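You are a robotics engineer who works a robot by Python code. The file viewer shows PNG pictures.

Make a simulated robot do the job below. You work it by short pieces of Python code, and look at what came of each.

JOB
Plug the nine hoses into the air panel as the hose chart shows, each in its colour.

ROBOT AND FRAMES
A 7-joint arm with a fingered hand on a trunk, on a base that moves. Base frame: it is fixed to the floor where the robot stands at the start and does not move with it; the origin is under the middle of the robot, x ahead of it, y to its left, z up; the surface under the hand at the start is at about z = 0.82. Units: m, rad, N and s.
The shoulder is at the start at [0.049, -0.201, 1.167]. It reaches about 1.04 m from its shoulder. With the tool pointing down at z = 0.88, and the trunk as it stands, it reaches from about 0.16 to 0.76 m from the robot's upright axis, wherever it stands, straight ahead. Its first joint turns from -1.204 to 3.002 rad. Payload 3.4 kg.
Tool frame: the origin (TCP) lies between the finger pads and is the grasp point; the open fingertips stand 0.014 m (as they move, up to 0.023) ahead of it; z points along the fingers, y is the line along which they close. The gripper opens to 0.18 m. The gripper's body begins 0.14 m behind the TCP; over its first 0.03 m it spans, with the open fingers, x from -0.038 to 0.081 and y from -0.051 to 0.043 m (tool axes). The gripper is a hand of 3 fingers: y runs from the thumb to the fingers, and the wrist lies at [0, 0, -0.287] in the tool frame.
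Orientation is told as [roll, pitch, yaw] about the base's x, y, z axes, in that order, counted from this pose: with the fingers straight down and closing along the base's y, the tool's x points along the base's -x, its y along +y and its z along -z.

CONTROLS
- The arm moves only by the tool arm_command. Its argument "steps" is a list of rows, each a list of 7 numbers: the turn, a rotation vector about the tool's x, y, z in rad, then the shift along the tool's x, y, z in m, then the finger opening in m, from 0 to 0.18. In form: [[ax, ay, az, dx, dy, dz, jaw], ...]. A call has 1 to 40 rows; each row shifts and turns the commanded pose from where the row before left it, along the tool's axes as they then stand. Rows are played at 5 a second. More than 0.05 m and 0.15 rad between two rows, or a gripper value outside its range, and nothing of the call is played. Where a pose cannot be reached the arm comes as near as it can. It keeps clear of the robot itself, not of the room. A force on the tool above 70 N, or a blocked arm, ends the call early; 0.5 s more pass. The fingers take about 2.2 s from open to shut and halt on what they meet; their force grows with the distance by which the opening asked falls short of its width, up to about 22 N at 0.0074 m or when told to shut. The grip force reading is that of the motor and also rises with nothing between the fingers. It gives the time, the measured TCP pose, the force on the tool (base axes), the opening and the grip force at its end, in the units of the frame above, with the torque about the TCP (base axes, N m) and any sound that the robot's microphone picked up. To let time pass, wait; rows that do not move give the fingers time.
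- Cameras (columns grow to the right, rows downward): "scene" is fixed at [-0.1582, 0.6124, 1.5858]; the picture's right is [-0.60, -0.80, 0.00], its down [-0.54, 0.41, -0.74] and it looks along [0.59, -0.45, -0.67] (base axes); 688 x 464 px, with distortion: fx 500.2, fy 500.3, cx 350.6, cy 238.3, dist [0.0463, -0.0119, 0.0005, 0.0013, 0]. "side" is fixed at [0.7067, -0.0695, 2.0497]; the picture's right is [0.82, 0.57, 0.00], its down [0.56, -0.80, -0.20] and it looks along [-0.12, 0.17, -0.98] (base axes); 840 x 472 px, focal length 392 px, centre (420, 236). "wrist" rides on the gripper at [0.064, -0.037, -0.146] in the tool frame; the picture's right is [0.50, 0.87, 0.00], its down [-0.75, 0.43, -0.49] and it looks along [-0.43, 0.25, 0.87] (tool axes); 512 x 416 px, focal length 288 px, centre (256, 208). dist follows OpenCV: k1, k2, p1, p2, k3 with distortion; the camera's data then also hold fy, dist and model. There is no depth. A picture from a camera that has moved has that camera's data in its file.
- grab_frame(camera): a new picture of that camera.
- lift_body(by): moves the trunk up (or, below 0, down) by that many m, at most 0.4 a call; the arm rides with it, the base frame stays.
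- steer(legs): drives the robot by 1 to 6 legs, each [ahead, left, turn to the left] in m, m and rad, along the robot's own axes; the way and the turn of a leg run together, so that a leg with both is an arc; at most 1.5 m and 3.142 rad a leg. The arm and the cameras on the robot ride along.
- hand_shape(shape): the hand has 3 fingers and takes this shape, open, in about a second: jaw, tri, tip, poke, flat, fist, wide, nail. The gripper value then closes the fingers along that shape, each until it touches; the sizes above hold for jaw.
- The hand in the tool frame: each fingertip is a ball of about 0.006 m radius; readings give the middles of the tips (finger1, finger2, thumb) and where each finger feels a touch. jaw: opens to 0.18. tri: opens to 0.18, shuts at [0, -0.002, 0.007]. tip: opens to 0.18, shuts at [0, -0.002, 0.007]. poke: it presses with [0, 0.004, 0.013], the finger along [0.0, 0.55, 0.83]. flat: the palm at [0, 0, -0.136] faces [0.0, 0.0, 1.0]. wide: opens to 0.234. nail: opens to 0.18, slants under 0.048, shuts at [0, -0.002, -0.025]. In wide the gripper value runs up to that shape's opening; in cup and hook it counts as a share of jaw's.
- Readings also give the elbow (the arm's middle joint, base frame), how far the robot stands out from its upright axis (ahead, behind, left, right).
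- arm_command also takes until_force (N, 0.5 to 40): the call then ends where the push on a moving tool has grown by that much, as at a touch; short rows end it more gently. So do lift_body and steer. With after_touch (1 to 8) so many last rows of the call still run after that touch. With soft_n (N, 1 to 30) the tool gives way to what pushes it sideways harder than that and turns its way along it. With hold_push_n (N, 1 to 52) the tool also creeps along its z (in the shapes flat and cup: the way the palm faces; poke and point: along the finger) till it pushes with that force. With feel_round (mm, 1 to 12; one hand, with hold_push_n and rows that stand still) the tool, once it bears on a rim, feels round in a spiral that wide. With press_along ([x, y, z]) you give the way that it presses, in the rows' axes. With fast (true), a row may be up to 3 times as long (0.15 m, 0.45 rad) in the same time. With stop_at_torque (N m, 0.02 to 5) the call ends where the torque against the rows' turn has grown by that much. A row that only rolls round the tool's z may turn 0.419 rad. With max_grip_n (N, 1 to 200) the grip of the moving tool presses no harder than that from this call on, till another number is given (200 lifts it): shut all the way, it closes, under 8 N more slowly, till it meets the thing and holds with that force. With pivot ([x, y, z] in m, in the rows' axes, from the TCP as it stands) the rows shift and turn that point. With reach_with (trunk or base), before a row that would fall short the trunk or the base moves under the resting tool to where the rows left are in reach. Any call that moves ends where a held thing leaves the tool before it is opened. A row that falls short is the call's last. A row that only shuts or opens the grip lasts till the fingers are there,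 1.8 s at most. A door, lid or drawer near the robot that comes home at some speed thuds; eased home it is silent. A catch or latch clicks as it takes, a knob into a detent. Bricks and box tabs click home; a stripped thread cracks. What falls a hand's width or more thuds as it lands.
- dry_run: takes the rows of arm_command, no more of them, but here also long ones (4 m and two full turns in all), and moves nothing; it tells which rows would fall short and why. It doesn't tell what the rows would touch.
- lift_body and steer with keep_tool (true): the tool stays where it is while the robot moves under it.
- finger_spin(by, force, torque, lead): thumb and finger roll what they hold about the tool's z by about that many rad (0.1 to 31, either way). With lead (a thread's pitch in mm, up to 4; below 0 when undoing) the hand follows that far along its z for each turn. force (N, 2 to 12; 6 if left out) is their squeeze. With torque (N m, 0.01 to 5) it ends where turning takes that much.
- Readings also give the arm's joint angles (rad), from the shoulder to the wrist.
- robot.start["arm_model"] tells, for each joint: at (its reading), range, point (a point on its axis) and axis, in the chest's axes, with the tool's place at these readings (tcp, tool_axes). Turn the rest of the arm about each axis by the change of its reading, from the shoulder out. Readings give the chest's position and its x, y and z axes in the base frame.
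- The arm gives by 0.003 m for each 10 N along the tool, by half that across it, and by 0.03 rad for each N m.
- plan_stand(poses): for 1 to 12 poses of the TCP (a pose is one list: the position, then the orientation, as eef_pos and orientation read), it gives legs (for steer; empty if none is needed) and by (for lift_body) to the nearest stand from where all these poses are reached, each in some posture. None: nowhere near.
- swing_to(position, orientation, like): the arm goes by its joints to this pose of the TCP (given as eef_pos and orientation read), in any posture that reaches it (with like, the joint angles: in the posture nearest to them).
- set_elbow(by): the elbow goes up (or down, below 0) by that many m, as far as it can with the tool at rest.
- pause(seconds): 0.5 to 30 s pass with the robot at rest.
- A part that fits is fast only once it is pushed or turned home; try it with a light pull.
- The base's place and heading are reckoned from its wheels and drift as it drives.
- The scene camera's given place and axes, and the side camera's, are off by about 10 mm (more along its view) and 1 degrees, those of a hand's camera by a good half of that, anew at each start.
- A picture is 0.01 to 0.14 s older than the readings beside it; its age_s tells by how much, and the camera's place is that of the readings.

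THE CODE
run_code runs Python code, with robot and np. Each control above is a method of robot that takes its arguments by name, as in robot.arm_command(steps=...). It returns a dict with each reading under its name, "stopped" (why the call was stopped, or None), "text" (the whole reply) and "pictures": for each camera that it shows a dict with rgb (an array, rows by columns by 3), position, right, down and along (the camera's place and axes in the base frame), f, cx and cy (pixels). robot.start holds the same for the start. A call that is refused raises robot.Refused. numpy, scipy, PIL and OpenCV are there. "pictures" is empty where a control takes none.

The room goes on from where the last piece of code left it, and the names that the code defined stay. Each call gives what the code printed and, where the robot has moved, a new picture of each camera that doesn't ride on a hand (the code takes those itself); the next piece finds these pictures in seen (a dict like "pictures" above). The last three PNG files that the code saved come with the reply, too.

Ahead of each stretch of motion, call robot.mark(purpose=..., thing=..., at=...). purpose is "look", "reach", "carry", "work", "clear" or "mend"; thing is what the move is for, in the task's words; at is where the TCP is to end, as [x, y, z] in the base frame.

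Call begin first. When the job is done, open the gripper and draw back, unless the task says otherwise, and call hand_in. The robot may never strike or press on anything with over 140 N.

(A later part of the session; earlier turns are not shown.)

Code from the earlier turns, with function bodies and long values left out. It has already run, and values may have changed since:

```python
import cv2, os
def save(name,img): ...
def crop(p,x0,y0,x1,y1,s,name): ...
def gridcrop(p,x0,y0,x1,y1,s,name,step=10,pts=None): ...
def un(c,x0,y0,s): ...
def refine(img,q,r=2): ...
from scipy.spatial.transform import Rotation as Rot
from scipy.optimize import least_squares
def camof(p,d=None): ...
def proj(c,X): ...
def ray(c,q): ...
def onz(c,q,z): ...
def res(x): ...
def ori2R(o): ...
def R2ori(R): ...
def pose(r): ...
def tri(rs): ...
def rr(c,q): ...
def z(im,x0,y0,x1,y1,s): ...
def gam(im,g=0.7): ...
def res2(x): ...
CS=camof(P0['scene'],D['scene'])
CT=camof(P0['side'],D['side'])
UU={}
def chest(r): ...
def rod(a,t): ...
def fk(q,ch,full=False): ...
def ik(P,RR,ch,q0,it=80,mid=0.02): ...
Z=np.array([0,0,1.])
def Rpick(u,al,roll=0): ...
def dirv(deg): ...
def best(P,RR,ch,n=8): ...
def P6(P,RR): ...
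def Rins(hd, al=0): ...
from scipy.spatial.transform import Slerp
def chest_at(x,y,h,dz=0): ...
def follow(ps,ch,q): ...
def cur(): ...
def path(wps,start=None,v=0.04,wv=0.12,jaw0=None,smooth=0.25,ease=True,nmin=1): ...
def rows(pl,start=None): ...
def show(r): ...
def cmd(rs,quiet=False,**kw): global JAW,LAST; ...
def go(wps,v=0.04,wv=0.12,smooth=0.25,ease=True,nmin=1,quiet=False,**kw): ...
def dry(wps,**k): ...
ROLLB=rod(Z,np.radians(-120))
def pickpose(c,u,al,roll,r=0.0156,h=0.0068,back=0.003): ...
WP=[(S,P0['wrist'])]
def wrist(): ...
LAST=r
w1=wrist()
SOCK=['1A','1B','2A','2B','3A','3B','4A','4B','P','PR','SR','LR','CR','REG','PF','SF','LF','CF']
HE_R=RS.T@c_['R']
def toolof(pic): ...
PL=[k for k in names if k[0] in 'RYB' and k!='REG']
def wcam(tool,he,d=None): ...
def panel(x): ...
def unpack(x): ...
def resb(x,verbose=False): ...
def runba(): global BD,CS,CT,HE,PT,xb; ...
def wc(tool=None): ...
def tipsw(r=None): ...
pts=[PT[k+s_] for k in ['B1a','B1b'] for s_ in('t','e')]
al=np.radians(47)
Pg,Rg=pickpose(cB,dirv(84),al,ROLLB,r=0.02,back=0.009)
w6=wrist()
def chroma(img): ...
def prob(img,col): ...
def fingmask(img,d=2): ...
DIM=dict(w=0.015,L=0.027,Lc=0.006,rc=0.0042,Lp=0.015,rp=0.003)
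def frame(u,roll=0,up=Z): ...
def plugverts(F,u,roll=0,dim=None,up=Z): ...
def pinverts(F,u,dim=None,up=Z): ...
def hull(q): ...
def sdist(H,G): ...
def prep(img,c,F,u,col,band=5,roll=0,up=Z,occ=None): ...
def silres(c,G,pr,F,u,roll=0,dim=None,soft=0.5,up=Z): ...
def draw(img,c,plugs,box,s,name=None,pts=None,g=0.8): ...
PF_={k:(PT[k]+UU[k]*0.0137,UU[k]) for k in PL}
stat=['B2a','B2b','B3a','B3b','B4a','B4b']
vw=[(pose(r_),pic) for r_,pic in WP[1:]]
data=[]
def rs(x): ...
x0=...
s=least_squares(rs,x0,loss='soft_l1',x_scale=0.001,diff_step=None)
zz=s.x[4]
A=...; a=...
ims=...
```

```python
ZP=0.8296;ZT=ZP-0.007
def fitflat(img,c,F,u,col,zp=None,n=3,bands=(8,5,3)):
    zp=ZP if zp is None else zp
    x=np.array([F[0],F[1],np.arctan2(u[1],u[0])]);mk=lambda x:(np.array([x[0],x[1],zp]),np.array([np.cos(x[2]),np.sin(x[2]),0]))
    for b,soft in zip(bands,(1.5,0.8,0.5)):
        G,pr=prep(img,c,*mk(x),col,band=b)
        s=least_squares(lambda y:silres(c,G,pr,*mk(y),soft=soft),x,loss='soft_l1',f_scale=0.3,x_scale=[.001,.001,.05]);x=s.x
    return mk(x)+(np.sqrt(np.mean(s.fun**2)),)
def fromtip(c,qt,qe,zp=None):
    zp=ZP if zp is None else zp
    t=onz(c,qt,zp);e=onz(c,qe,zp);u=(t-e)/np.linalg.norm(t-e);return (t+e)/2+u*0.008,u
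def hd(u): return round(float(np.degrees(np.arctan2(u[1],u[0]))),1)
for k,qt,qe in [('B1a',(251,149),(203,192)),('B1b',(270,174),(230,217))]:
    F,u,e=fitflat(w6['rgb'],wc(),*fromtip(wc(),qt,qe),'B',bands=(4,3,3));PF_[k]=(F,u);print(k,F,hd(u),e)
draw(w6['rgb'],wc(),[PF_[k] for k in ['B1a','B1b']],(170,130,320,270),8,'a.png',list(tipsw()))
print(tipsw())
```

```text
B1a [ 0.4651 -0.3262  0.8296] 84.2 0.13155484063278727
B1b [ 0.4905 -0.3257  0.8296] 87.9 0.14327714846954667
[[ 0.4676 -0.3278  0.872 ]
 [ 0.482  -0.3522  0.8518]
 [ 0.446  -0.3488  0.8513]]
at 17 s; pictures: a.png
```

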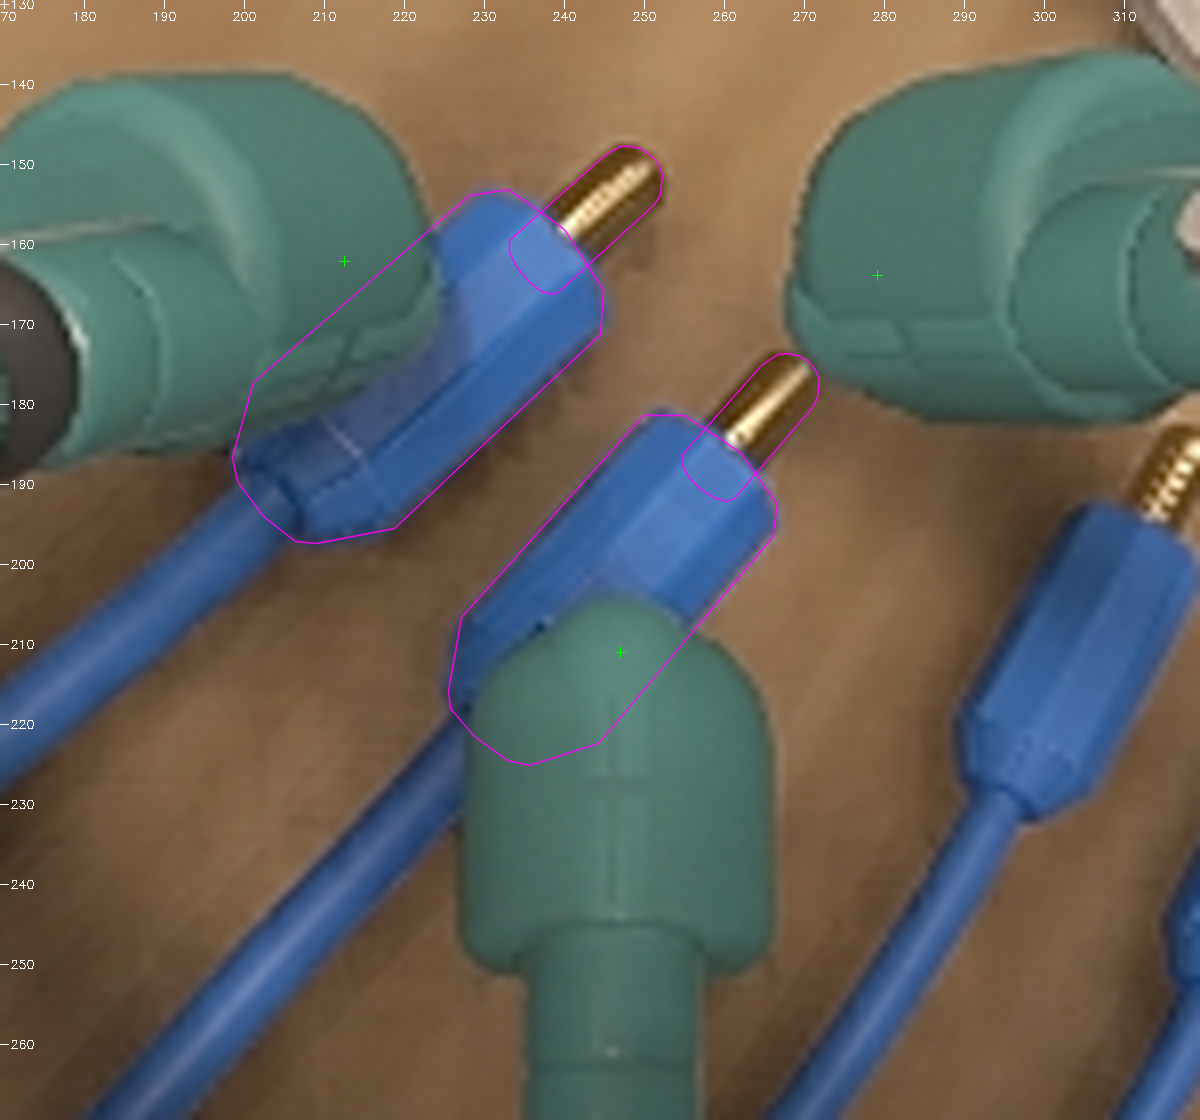

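```python
def pickpose2(F,u,al,roll,r,s_l=0.022,h=0.0063,lat=0):
    Rg=Rpick(u,al);M=F-u*s_l+np.cross(u,Z)*lat;M[2]=ZT+h
    return M-Rg[:,1]*r/2-Rg[:,2]*0.007,Rg@roll
F,u=PF_['B1a']
P1,Rg=pickpose2(F,u,al,ROLLB,0.0195,lat=-0.0015)
print(P1)
go([(P1+[0,0,0.012],Rg,0.026),(P1+[0,0,0.002],Rg,0.026)],v=0.004,ease=False,until_force=1.5)
w7=wrist()
draw(w7['rgb'],wc(),[PF_[k] for k in ['B1a','B1b']],(170,130,320,270),8,'a.png',list(tipsw()))
```

```text
[ 0.4616 -0.3456  0.8407]
t 19.2 p [0.4617, -0.3452, 0.8474] o [0.437, 0.632, -1.009] F [0.5, -0.2, 0.1] T [0.04, 0.0, 0.0] w 0.0273 g 0.1 stop stopped in row 6: the force on the tool changed by as much as was asked; the commanded pose now lies on the row's line, as far along as the tool got
  q [1.19, 1.552, -1.248, 1.927, 2.227, -1.14, -0.255] tips [[0.0163, 0.0093, 0.0064], [-0.017, 0.01, 0.0069], [0.0001, -0.0184, 0.0076]]
  > joints allow a turn about the tool's z of: [3.142, -2.618]
  > stopped in row 6: the force on the tool changed by as much as was asked; the commanded pose now lies on the row's line, as far along as the tool got
  rows 6 err mm [0.1 0.4 4.7] rot [ 0.    -0.    -0.006]
at 19 s; pictures: scene, side, a.png
```

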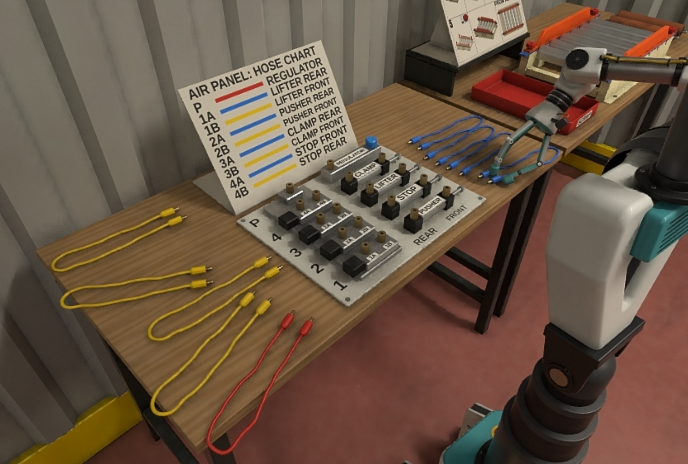

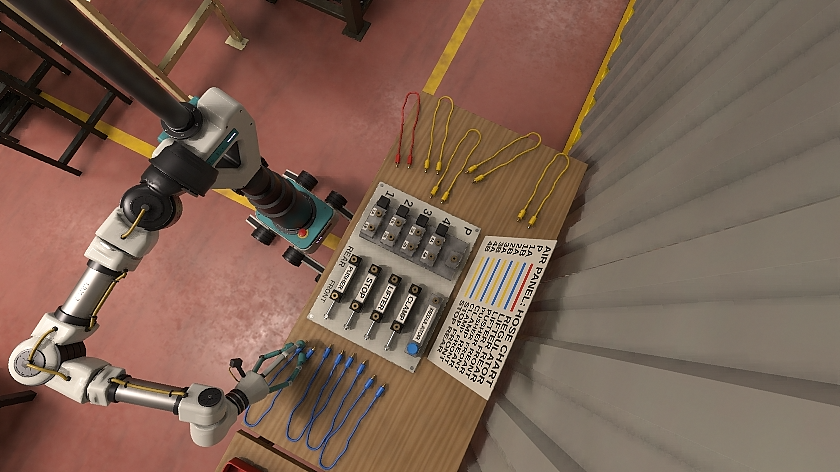

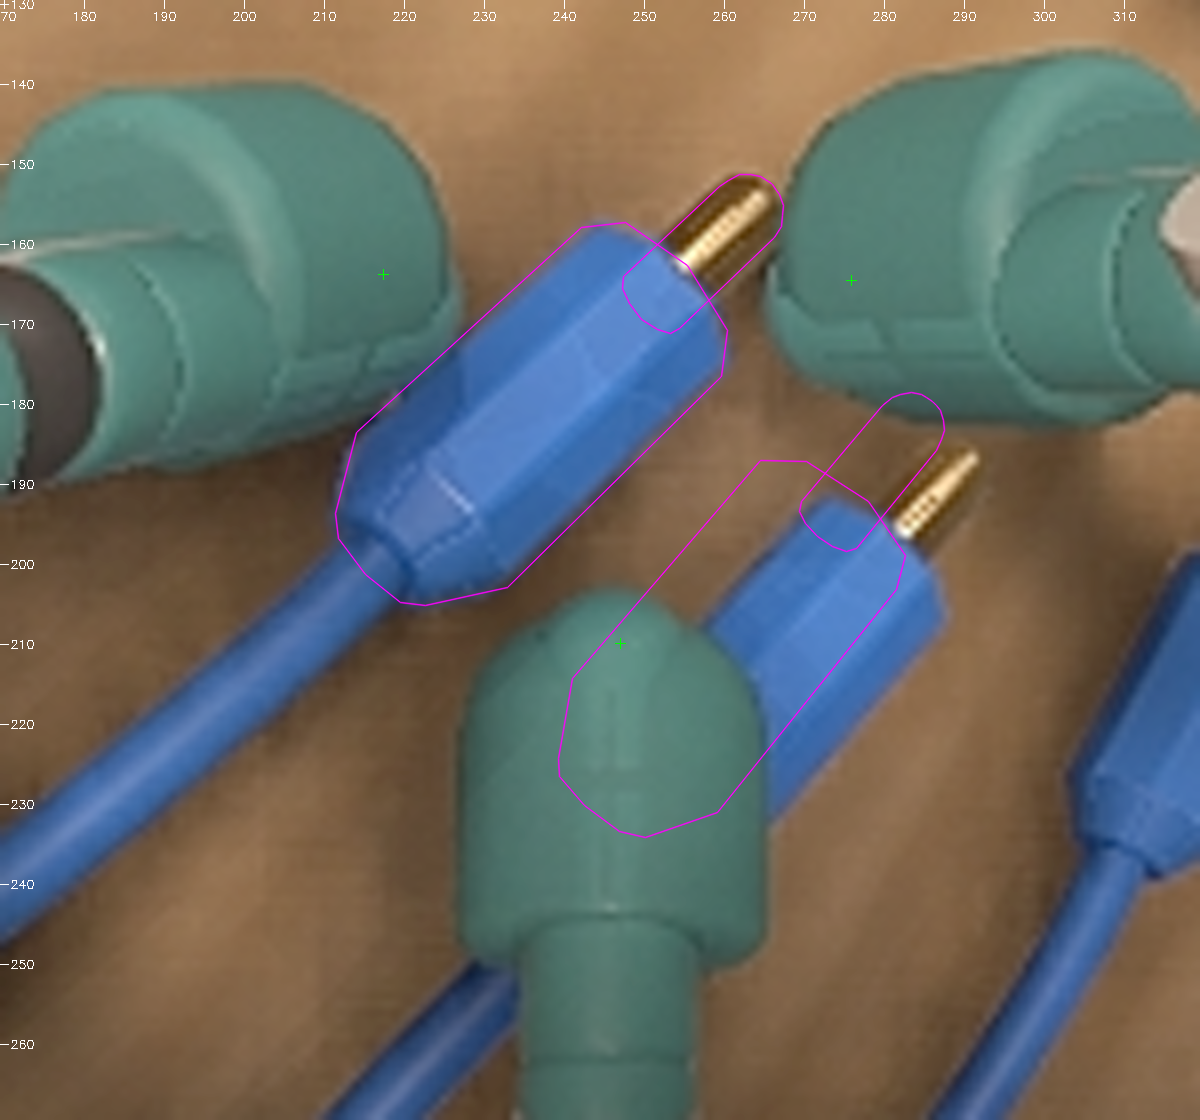

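```python
P1,Rg=pickpose2(F,u,al,ROLLB,0.0195,lat=0.0003)
go([(P1+[0,0,-0.004],Rg,0.026)],v=0.002,ease=False,until_force=3.5)
w8=wrist()
draw(w8['rgb'],wc(),[PF_[k] for k in ['B1a','B1b']],(170,130,320,270),8,'a.png',list(tipsw()))
print(P1,tipsw())
```

```text
t 20.9 p [0.4626, -0.3454, 0.8384] o [0.439, 0.633, -1.0] F [0.2, -0.1, 3.7] T [0.0, 0.06, -0.03] w 0.0268 g 0.2 stop None
  q [1.178, 1.538, -1.253, 1.909, 2.227, -1.136, -0.276] tips [[0.0163, 0.0093, 0.0064], [-0.0161, 0.01, 0.0061], [0.0001, -0.0184, 0.0076]]
  > touch: [-, -, [-0.0038, -0.0206, 0.014]]
  > joints allow a turn about the tool's z of: [3.316, -2.618]
  rows 6 err mm [-0.8  0.4  1.7] rot [ 0.002 -0.001  0.002]
[ 0.4634 -0.3458  0.8407] [[ 0.4643 -0.3274  0.8466]
 [ 0.479  -0.3494  0.8279]
 [ 0.4466 -0.3453  0.8266]]
at 21 s; pictures: scene, side, a.png
```

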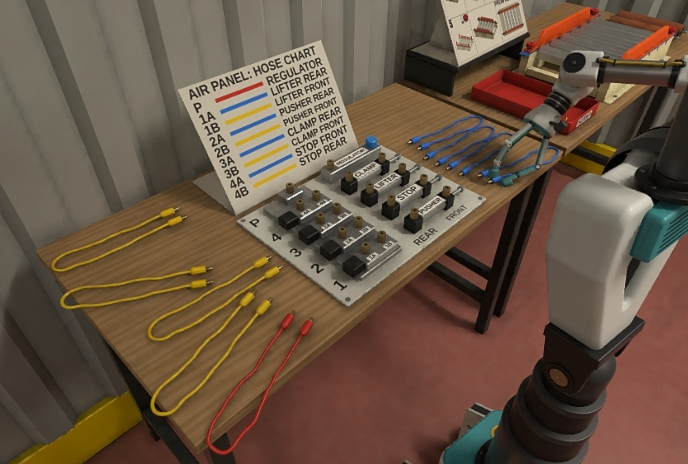

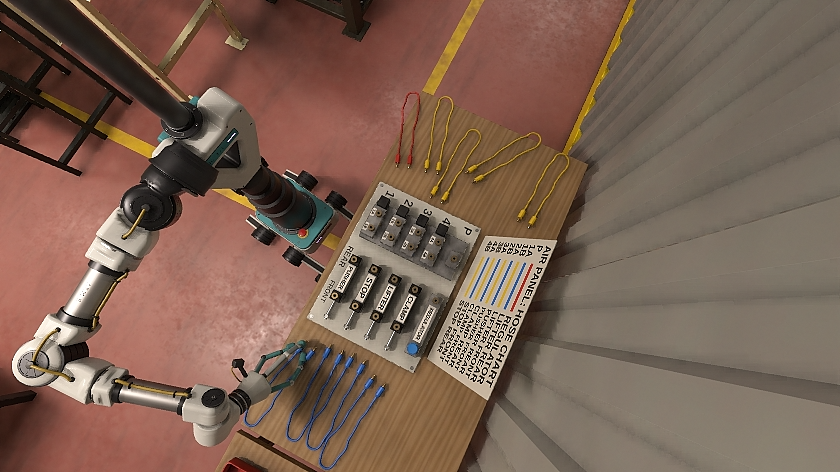

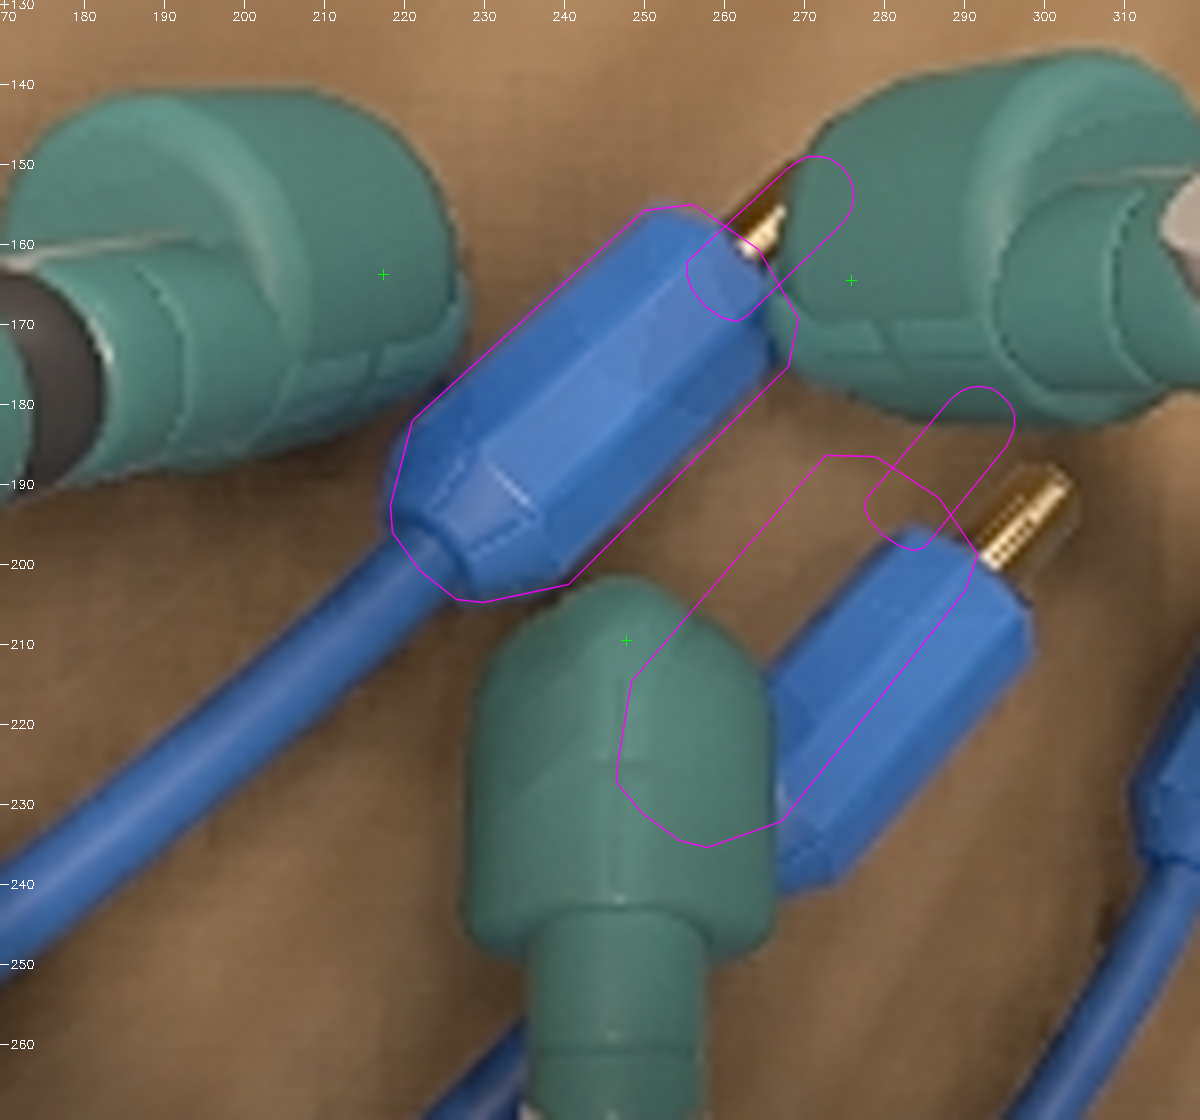

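```python
a,A=cur()
pl=[(a+[0,0,-0.0004],A,0.0),(a+[0,0,-0.0004],A,0.0),(a+[0,0,-0.0004],A,0.0),(a+[0,0,-0.0004],A,0.0),(a+[0,0,-0.0004],A,0.0)]
r=cmd(rows(pl),max_grip_n=7)
w9=wrist()
draw(w9['rgb'],wc(),[PF_[k] for k in ['B1a']],(170,130,320,270),8,'a.png',list(tipsw()))
print(tipsw())
```

```text
t 22.6 p [0.4638, -0.346, 0.8382] o [0.441, 0.634, -0.998] F [0.7, -0.2, 3.3] T [0.08, -0.02, -0.03] w 0.0133 g 7.0 stop None
  q [1.176, 1.536, -1.255, 1.906, 2.229, -1.133, -0.281] tips [[0.0075, 0.0056, 0.0062], [-0.0121, 0.0079, 0.0078], [-0.0001, -0.0109, 0.0056]]
  > mean force: [0.61, -0.1, 3.4]
  > touch: [[0.0056, 0.0081, 0.0129], [-0.0095, 0.0042, 0.0074], [-0.0025, -0.0083, 0.0064]]
  > joints allow a turn about the tool's z of: [3.316, -2.618]
[[ 0.466  -0.3351  0.8401]
 [ 0.4767 -0.3467  0.8281]
 [ 0.4544 -0.3453  0.8303]]
at 23 s; pictures: scene, side, a.png
```

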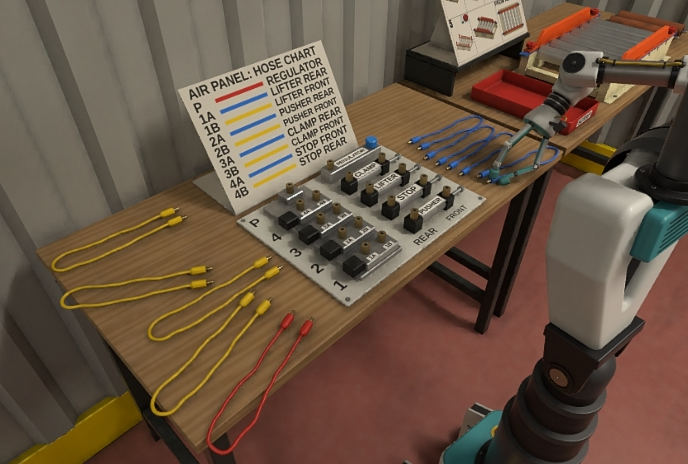

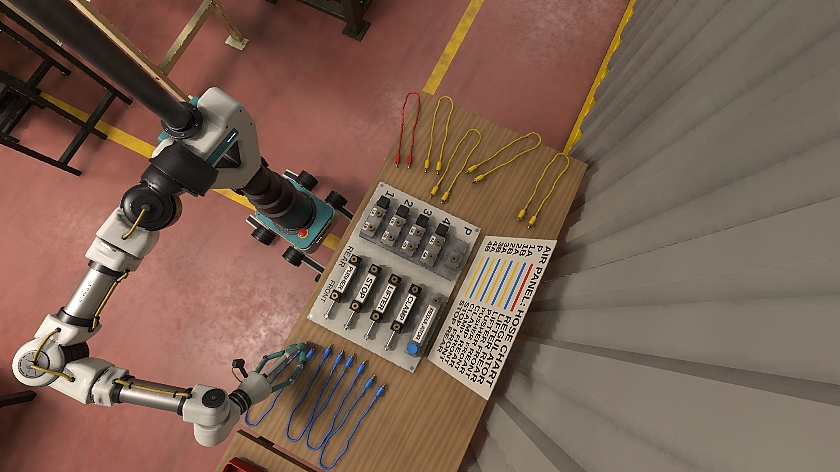

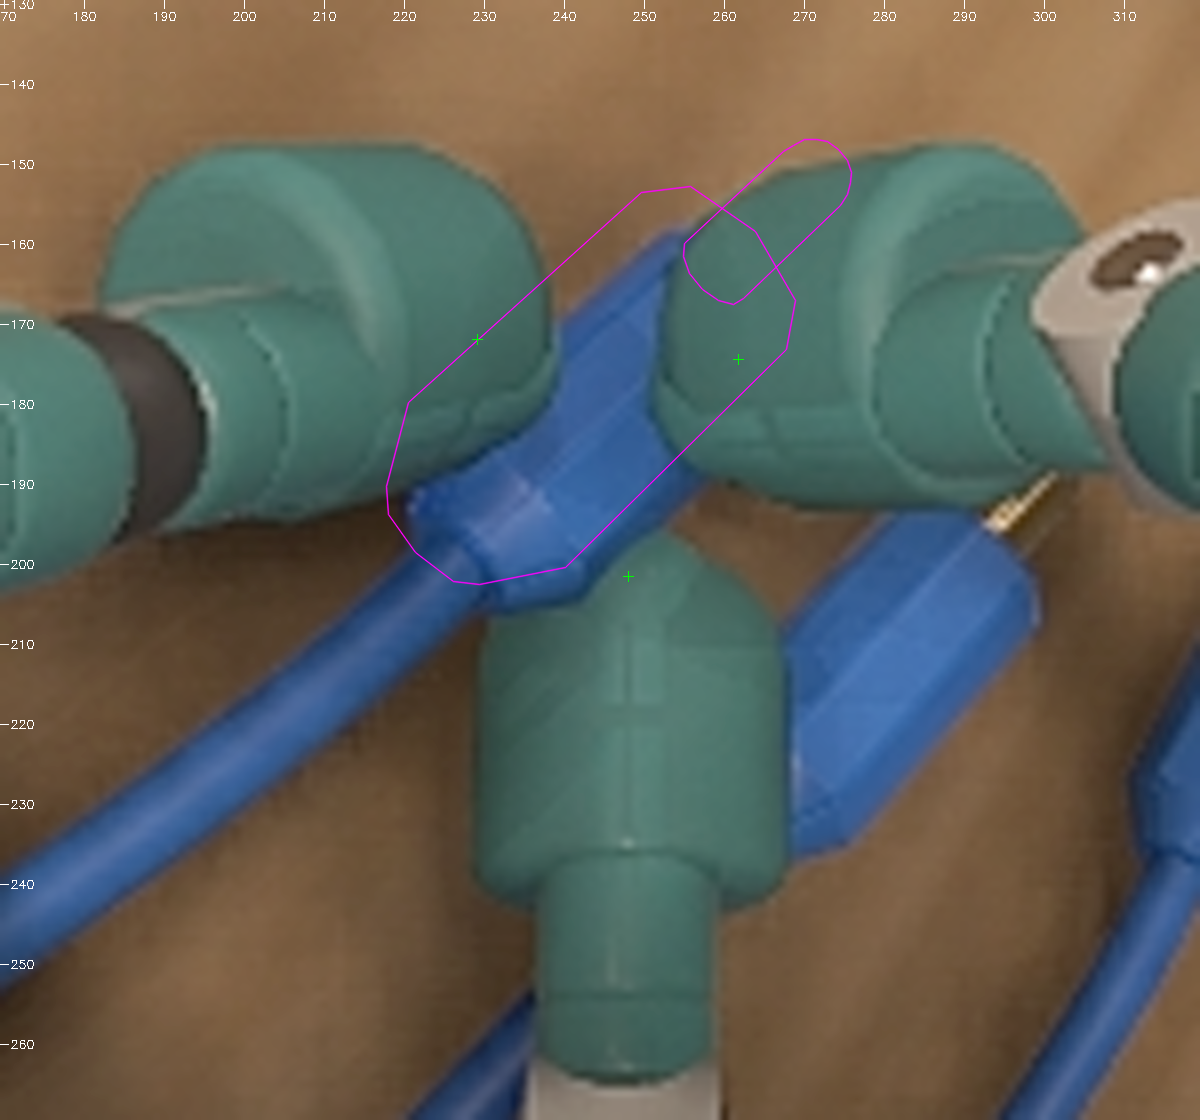

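```python
robot.mark(purpose='carry',thing='blue hose 1, first plug to PUSHER REAR',at=[float(x) for x in PT['PR']+[0,0,0.015]])
a,A=cur()
go([(a+[0,0.002,0.012],A,0.0),(a+[0,0.015,0.045],A,0.0)],v=0.008)
w10=wrist()
draw(w10['rgb'],wc(),[],(170,130,320,270),8,'a.png',list(tipsw()))
sc=robot.grab_frame(camera='scene')['pictures']['scene'];sd_=robot.grab_frame(camera='side')['pictures']['side']
def around(img,c,X,hw,s,plugs=[],pts=None,name=None):
    q=proj(c,X).round().astype(int);x0=int(np.clip(q[0]-hw,0,img.shape[1]-2*hw));y0=int(np.clip(q[1]-hw,0,img.shape[0]-2*hw))
    return draw(img,c,plugs,(x0,y0,x0+2*hw,y0+2*hw),s,name,pts)
save('b.png',np.hstack([around(sc['rgb'],CS,cur()[0],32,11,pts=list(tipsw())),around(sd_['rgb'],CT,cur()[0],32,11,pts=list(tipsw()))]))
```

```text
t 24.9 p [0.4642, -0.3292, 0.8818] o [0.438, 0.632, -1.002] F [0.7, 0.5, 0.0] T [0.0, -0.02, -0.03] w 0.0133 g 5.4 stop None
  q [1.22, 1.555, -1.192, 1.974, 2.227, -1.18, -0.171] tips [[0.0064, 0.0037, 0.0059], [-0.0123, 0.008, 0.0073], [-0.0004, -0.0128, 0.0072]]
  > touch: [[0.002, 0.0037, 0.0095], [-0.0097, 0.004, 0.0072], [-0.0023, -0.0083, 0.0064]]
  > joints allow a turn about the tool's z of: [3.142, -2.793]
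  rows 8 err mm [ 0.4  1.8 -1.4] rot [-0.003  0.001 -0.002]
at 25 s; pictures: scene, side, a.png, b.png
```

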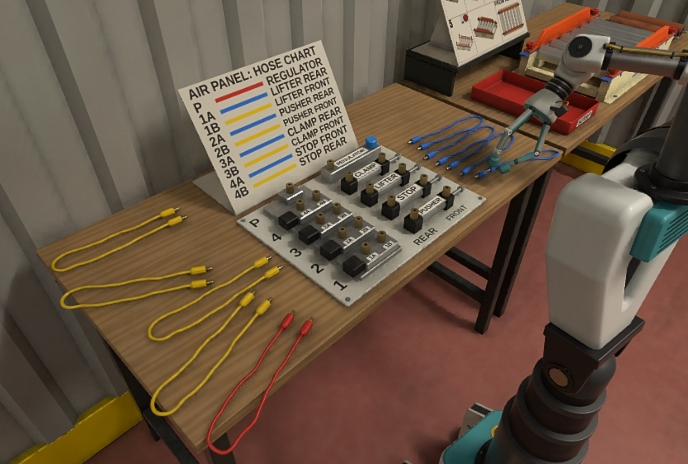

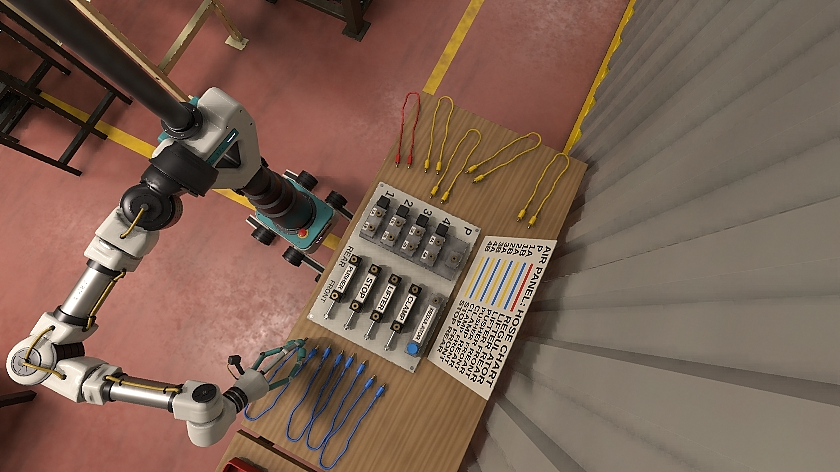

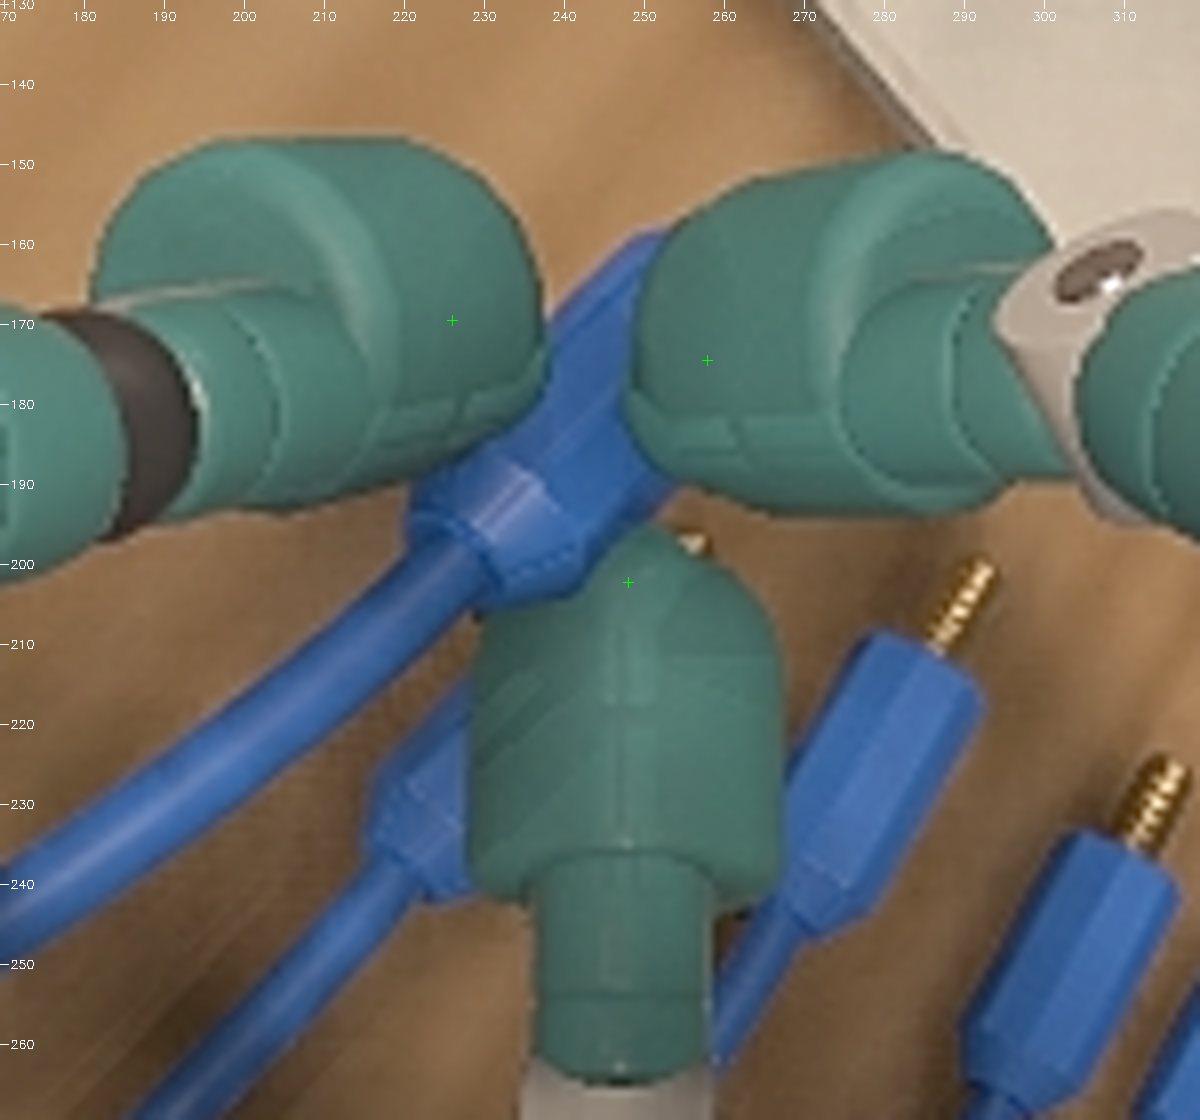

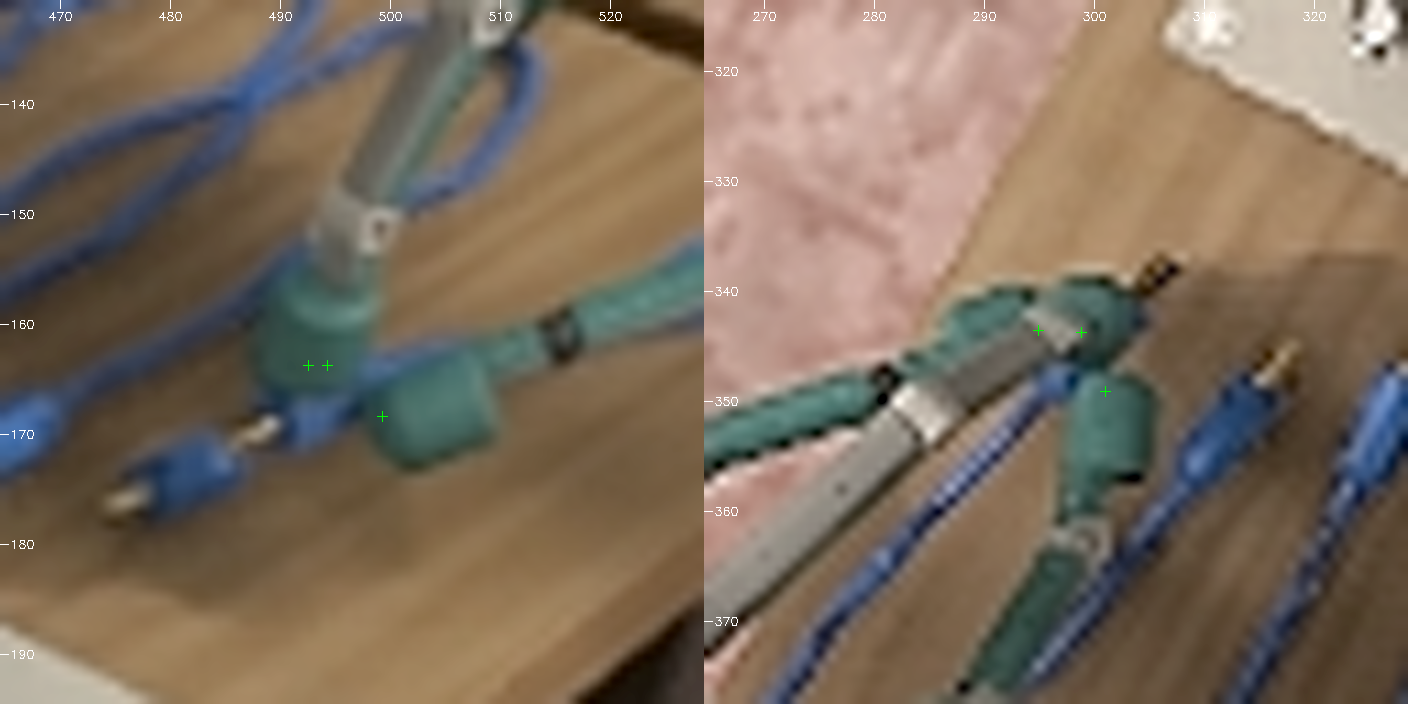

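```python
def still(n,jaw=0.0,**kw): return cmd([[0,0,0,0,0,0,jaw]]*n,**kw)
def pics():
    global PW,PS,PD
    PW=wrist();PS=robot.grab_frame(camera='scene')['pictures']['scene'];PD=robot.grab_frame(camera='side')['pictures']['side']
def view(plugs=[],pts=None,X=None,hw=32,box=(170,130,320,270),s=7):
    X=cur()[0] if X is None else X
    draw(PW['rgb'],wc(),plugs,box,s,'a.png',pts)
    save('b.png',np.hstack([around(PS['rgb'],CS,X,hw,int(700/hw/2),plugs,pts),around(PD['rgb'],CT,X,hw,int(700/hw/2),plugs,pts)]))
r=still(3,max_grip_n=12)
pics();view(pts=list(tipsw()))
```

```text
t 25.9 p [0.4641, -0.3291, 0.8818] o [0.438, 0.634, -1.0] F [0.6, 0.8, -0.5] T [0.0, 0.01, 0.02] w 0.0131 g 8.8 stop None
  q [1.22, 1.555, -1.192, 1.974, 2.229, -1.18, -0.171] tips [[0.0051, 0.0028, 0.0062], [-0.0123, 0.008, 0.0073], [0.0006, -0.0119, 0.0056]]
  > mean force: [0.08, -0.23, -0.62]
  > touch: [[0.0028, 0.003, 0.0103], [-0.0106, 0.0047, 0.0064], [-0.0022, -0.0086, 0.0058]]
  > joints allow a turn about the tool's z of: [3.142, -2.793]
at 26 s; pictures: scene, side, a.png, b.png
```

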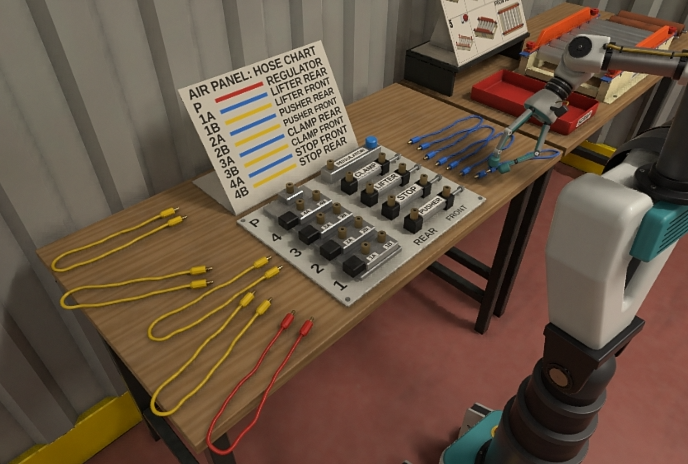

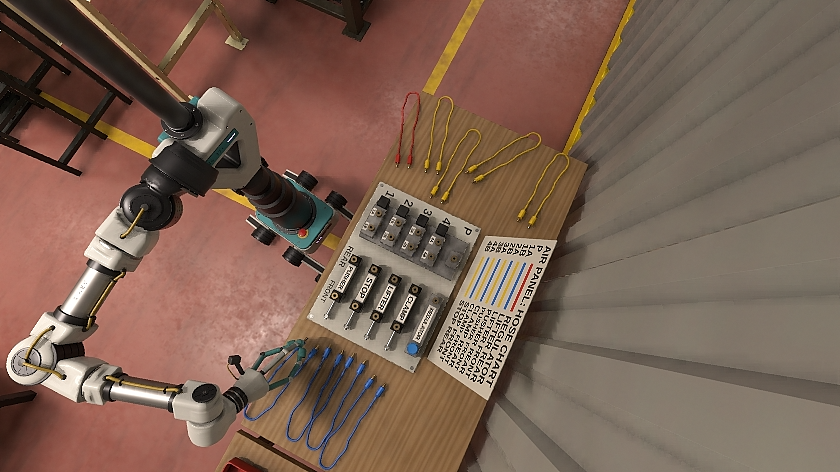

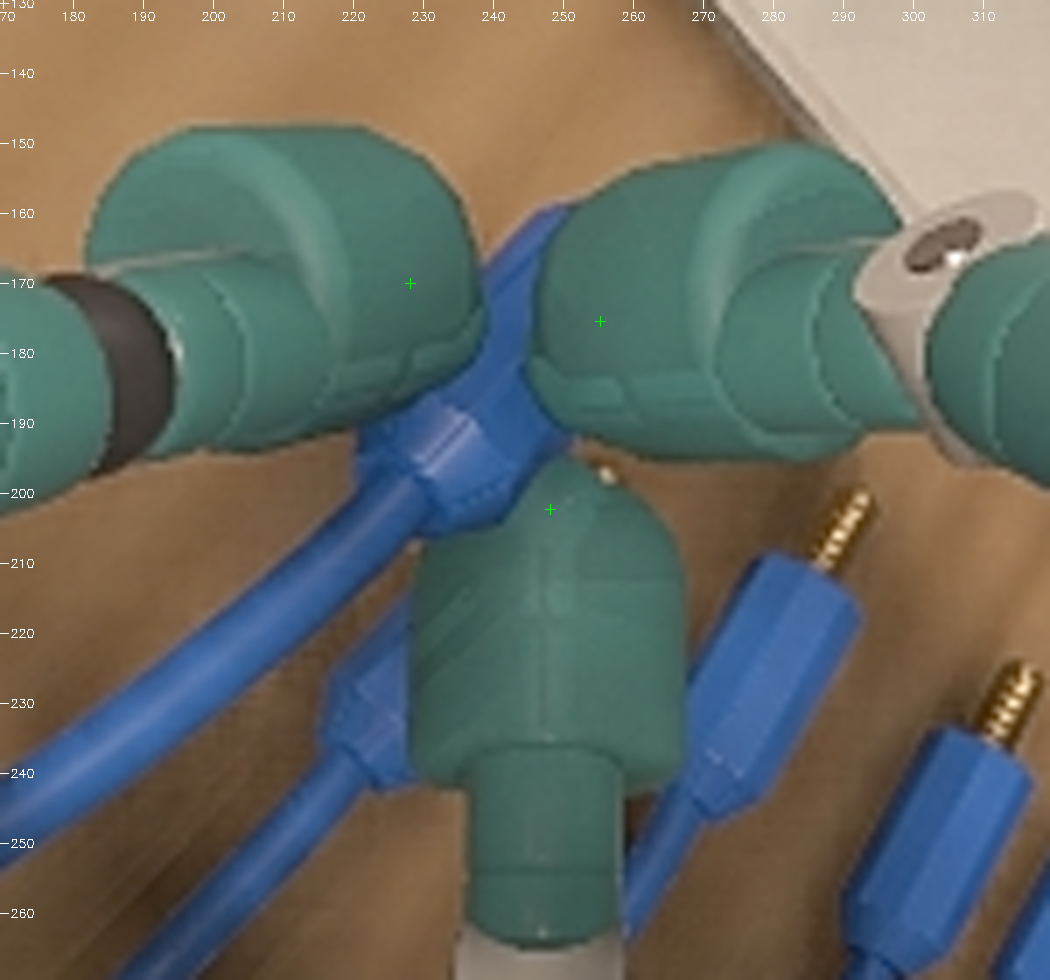

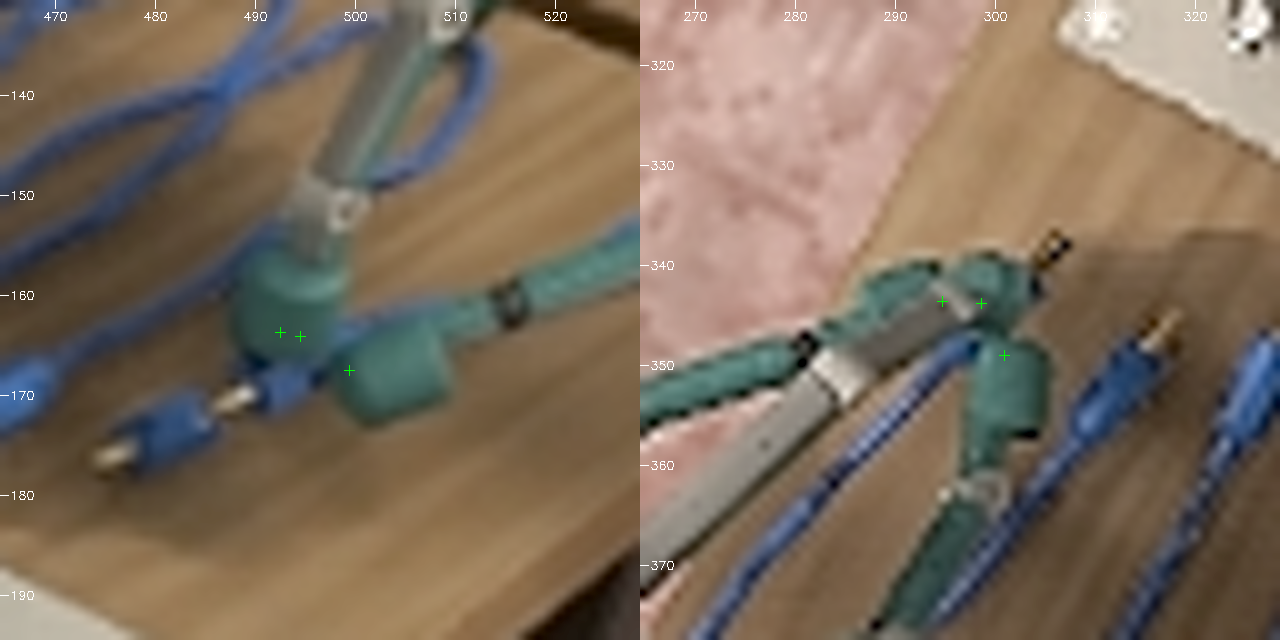

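```python
def rollR(roll): return roll
def hand_plug(x,roll):
    # x: F (3) in the pick frame, al, yaw, spin  ->  F,u,up in the tool frame
    al_,ya=x[3],x[4]
    u=np.array([np.sin(ya),-np.sin(al_)*np.cos(ya),np.cos(al_)*np.cos(ya)]);up=np.array([0,-np.cos(al_),-np.sin(al_)])
    return roll.T@x[:3],roll.T@u,roll.T@up
def fithand(col,roll,x0,tipobs={},ent=None,r=None,verbose=True,pw=None,wsil=0.6,prior=None):
    r=r or LAST;a,A=pose(r);pw=pw or PW;ct=wcam((np.zeros(3),np.eye(3)),HE);tp=np.array(r['fingertips']);x=np.array(x0,float)
    for b,soft in((6,1.2),(4,0.6),(3,0.5)):
        F,u,up=hand_plug(x,roll);G,pr=prep(pw['rgb'],ct,F,u,col,band=b,roll=x[5],up=up,occ=fingmask(pw['rgb'],1))
        def f(y,parts=False):
            F,u,up=hand_plug(y,roll);o=[silres(ct,G,pr,F,u,y[5],soft=soft,up=up)/wsil]
            T=a+A@(F+u*DIM['Lp'])
            o.append(np.concatenate([(proj({'scene':CS,'side':CT}[k],T)-q)/0.6 if k!='wrist' else (proj(ct,F+u*DIM['Lp'])-q)/0.8 for k,q in tipobs.items()]) if tipobs else np.zeros(0))
            o.append((proj(ct,F-u*(DIM['L']+DIM['Lc']))-ent)/0.7 if ent is not None else np.zeros(0))
            d=np.linalg.norm(np.cross(tp-F,u),axis=1);o.append((d-0.0118)/0.0007)
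            o.append((y-x0)/(prior if prior is not None else [.005,.005,.005,.2,.15,.3]))
            return (o,d) if parts else np.concatenate(o)
        s=least_squares(f,x,loss='soft_l1',x_scale=[.001,.001,.001,.03,.03,.1]);x=s.x
    o,d=f(x,True);F,u,up=hand_plug(x,roll)
    if verbose: print('x mm',(x[:3]*1000).round(1),'al,yaw,spin',np.degrees(x[3:]).round(1),'tip',((x[:3]+roll@u*DIM['Lp'])*1000).round(1),'sil',(np.sqrt((o[0]**2).mean())*wsil).round(2),len(G),'tipres',o[1].round(1),o[2].round(1),'d',(d*1000).round(1),'stations',((F-tp)@u*1000).round(1))
    return x
def held(x,roll,tool=None):
    a,A=tool or cur();F,u,up=hand_plug(x,roll);return (a+A@F,A@u,x[5],A@up)
a0=np.radians(35);XH0=np.r_[np.array([0,0.007,0.007])+0.021*np.array([0,-np.sin(a0),np.cos(a0)]),a0,0,0]
xh=fithand('B',ROLLB,XH0,ent=(227.5,199.5))
xh=fithand('B',ROLLB,XH0,{'scene':(485.5,171.7),'side':(307.3,336.7)},(227.5,199.5))
view([held(xh,ROLLB)])
```

```text
x mm [ 2.9 -3.1 23.1] al,yaw,spin [30.2  3.3 16. ] tip [  3.7 -10.6  36. ] sil 0.11 195 tipres [] [-0.2  0.4] d [11.1 11.3 12.4] stations [13.3 17.9 20.1]
x mm [ 2.7 -3.3 22.8] al,yaw,spin [30.8  3.2 15.8] tip [  3.6 -11.   35.6] sil 0.11 194 tipres [-0.9  0.8 -0.3  1.9] [-0.3  0.5] d [10.9 11.4 12.3] stations [13.1 17.8 19.9]
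at 26 s; pictures: a.png, b.png
```

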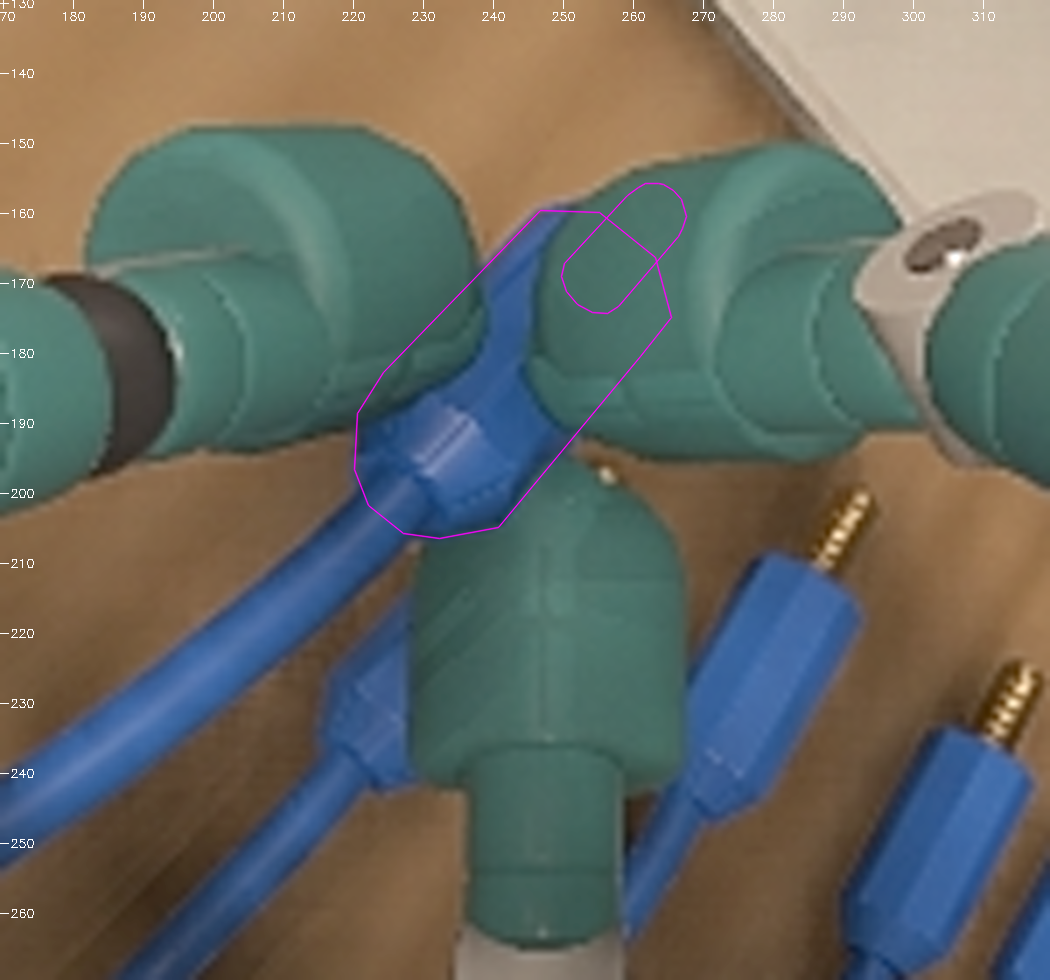

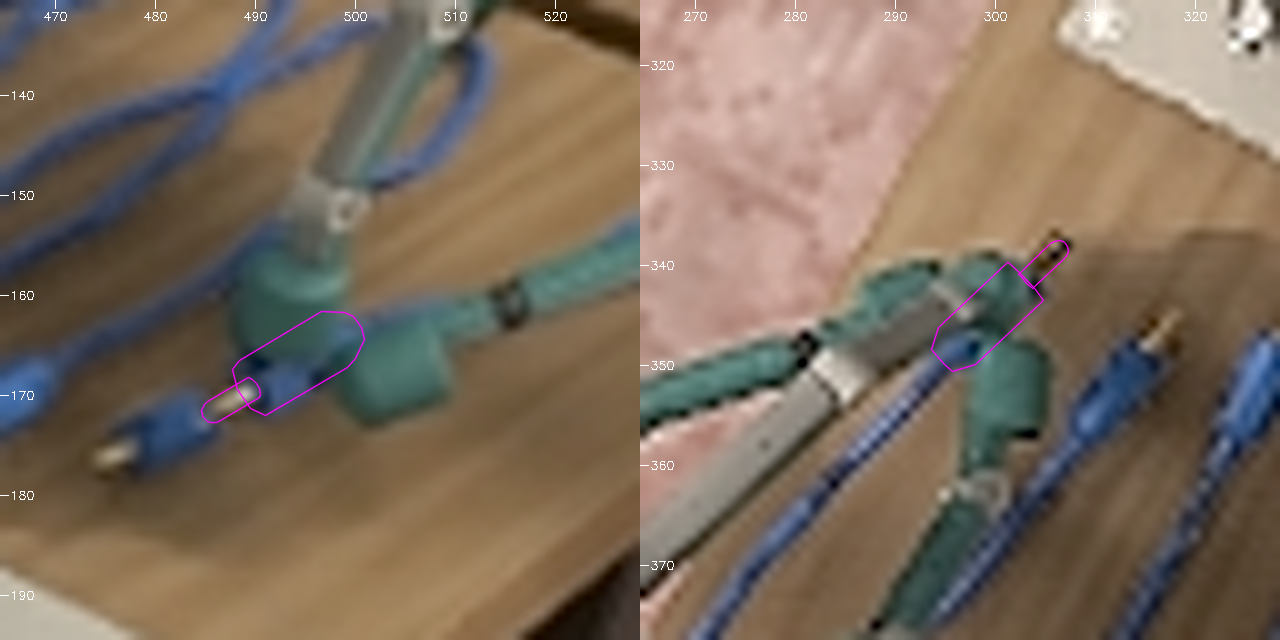

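```python
def inspose(x,roll,sock,hdg,h):
    """tool pose with the plug upright, the pin's tip h above the socket's mouth, upper finger toward heading hdg"""
    F,u,up=hand_plug(x,roll);e=up-u*(up@u);e/=np.linalg.norm(e);t=dirv(hdg)
    Rr=np.array([-Z,t,np.cross(-Z,t)]).T@np.array([u,e,np.cross(u,e)])
    return sock+Z*h-Rr@(F+u*DIM['Lp']),Rr
def mid(A,B,s): return Slerp([0,1],Rot.from_matrix([A,B]))(s).as_matrix()
Pi,Ri=inspose(xh,ROLLB,PT['PR'],90,0.012)
a,A=cur()
wp=[(np.array([0.46,-0.22,0.96]),mid(A,Ri,0.45),0.0),(Pi+[0,-0.02,0.035],Ri,0.0),(Pi,Ri,0.0)]
print(Pi,R2ori(Ri))
d_=dry(wp,v=0.03,wv=0.1)
if 'every row' in d_['text']:
    go(wp,v=0.03,wv=0.1)
    pics();xh=fithand('B',ROLLB,xh);view([held(xh,ROLLB)],[PT[k] for k in SOCK],box=(130,70,380,290),s=5)
```

```text
[ 0.4464 -0.0244  0.9317] [-0.3402 -0.4272 -0.9573]
17 every row is in reach
fingertips at the last pose, as now bent (base frame): [[0.444, -0.024, 0.923], [0.458, -0.035, 0.927], [0.434, -0.034, 0.929]]
t 29.2 p [0.4517, -0.1359, 0.9637] o [-0.113, -0.139, -1.05] F [0.8, -1.4, 0.1] T [0.04, 0.01, 0.07] w 0.0001 g 3.8 stop stopped in row 13: the held thing left the tool; the commanded pose is now the measured one
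  q [1.74, 0.724, -1.41, 2.272, 1.778, -1.876, 1.059] tips [[0.0039, 0.0034, 0.007], [-0.0071, 0.0024, 0.0083], [-0.0006, -0.0083, 0.0088]]
  > joints allow a turn about the tool's z of: [1.92, -4.014]
  > stopped in row 13: the held thing left the tool; the commanded pose is now the measured one
  rows 17 err mm [   5.3 -111.5   32. ] rot [ 0.36  -0.03  -0.028]
x mm [ 3.2 -4.7 18.9] al,yaw,spin [84.9 12.4 26.4] tip [  6.4 -19.3  20.2] sil 0.1 13 tipres [] [] d [12.1 10.8 12. ] stations [ 1.1  9.8 12.1]
at 30 s; pictures: scene, side, a.png, b.png
```

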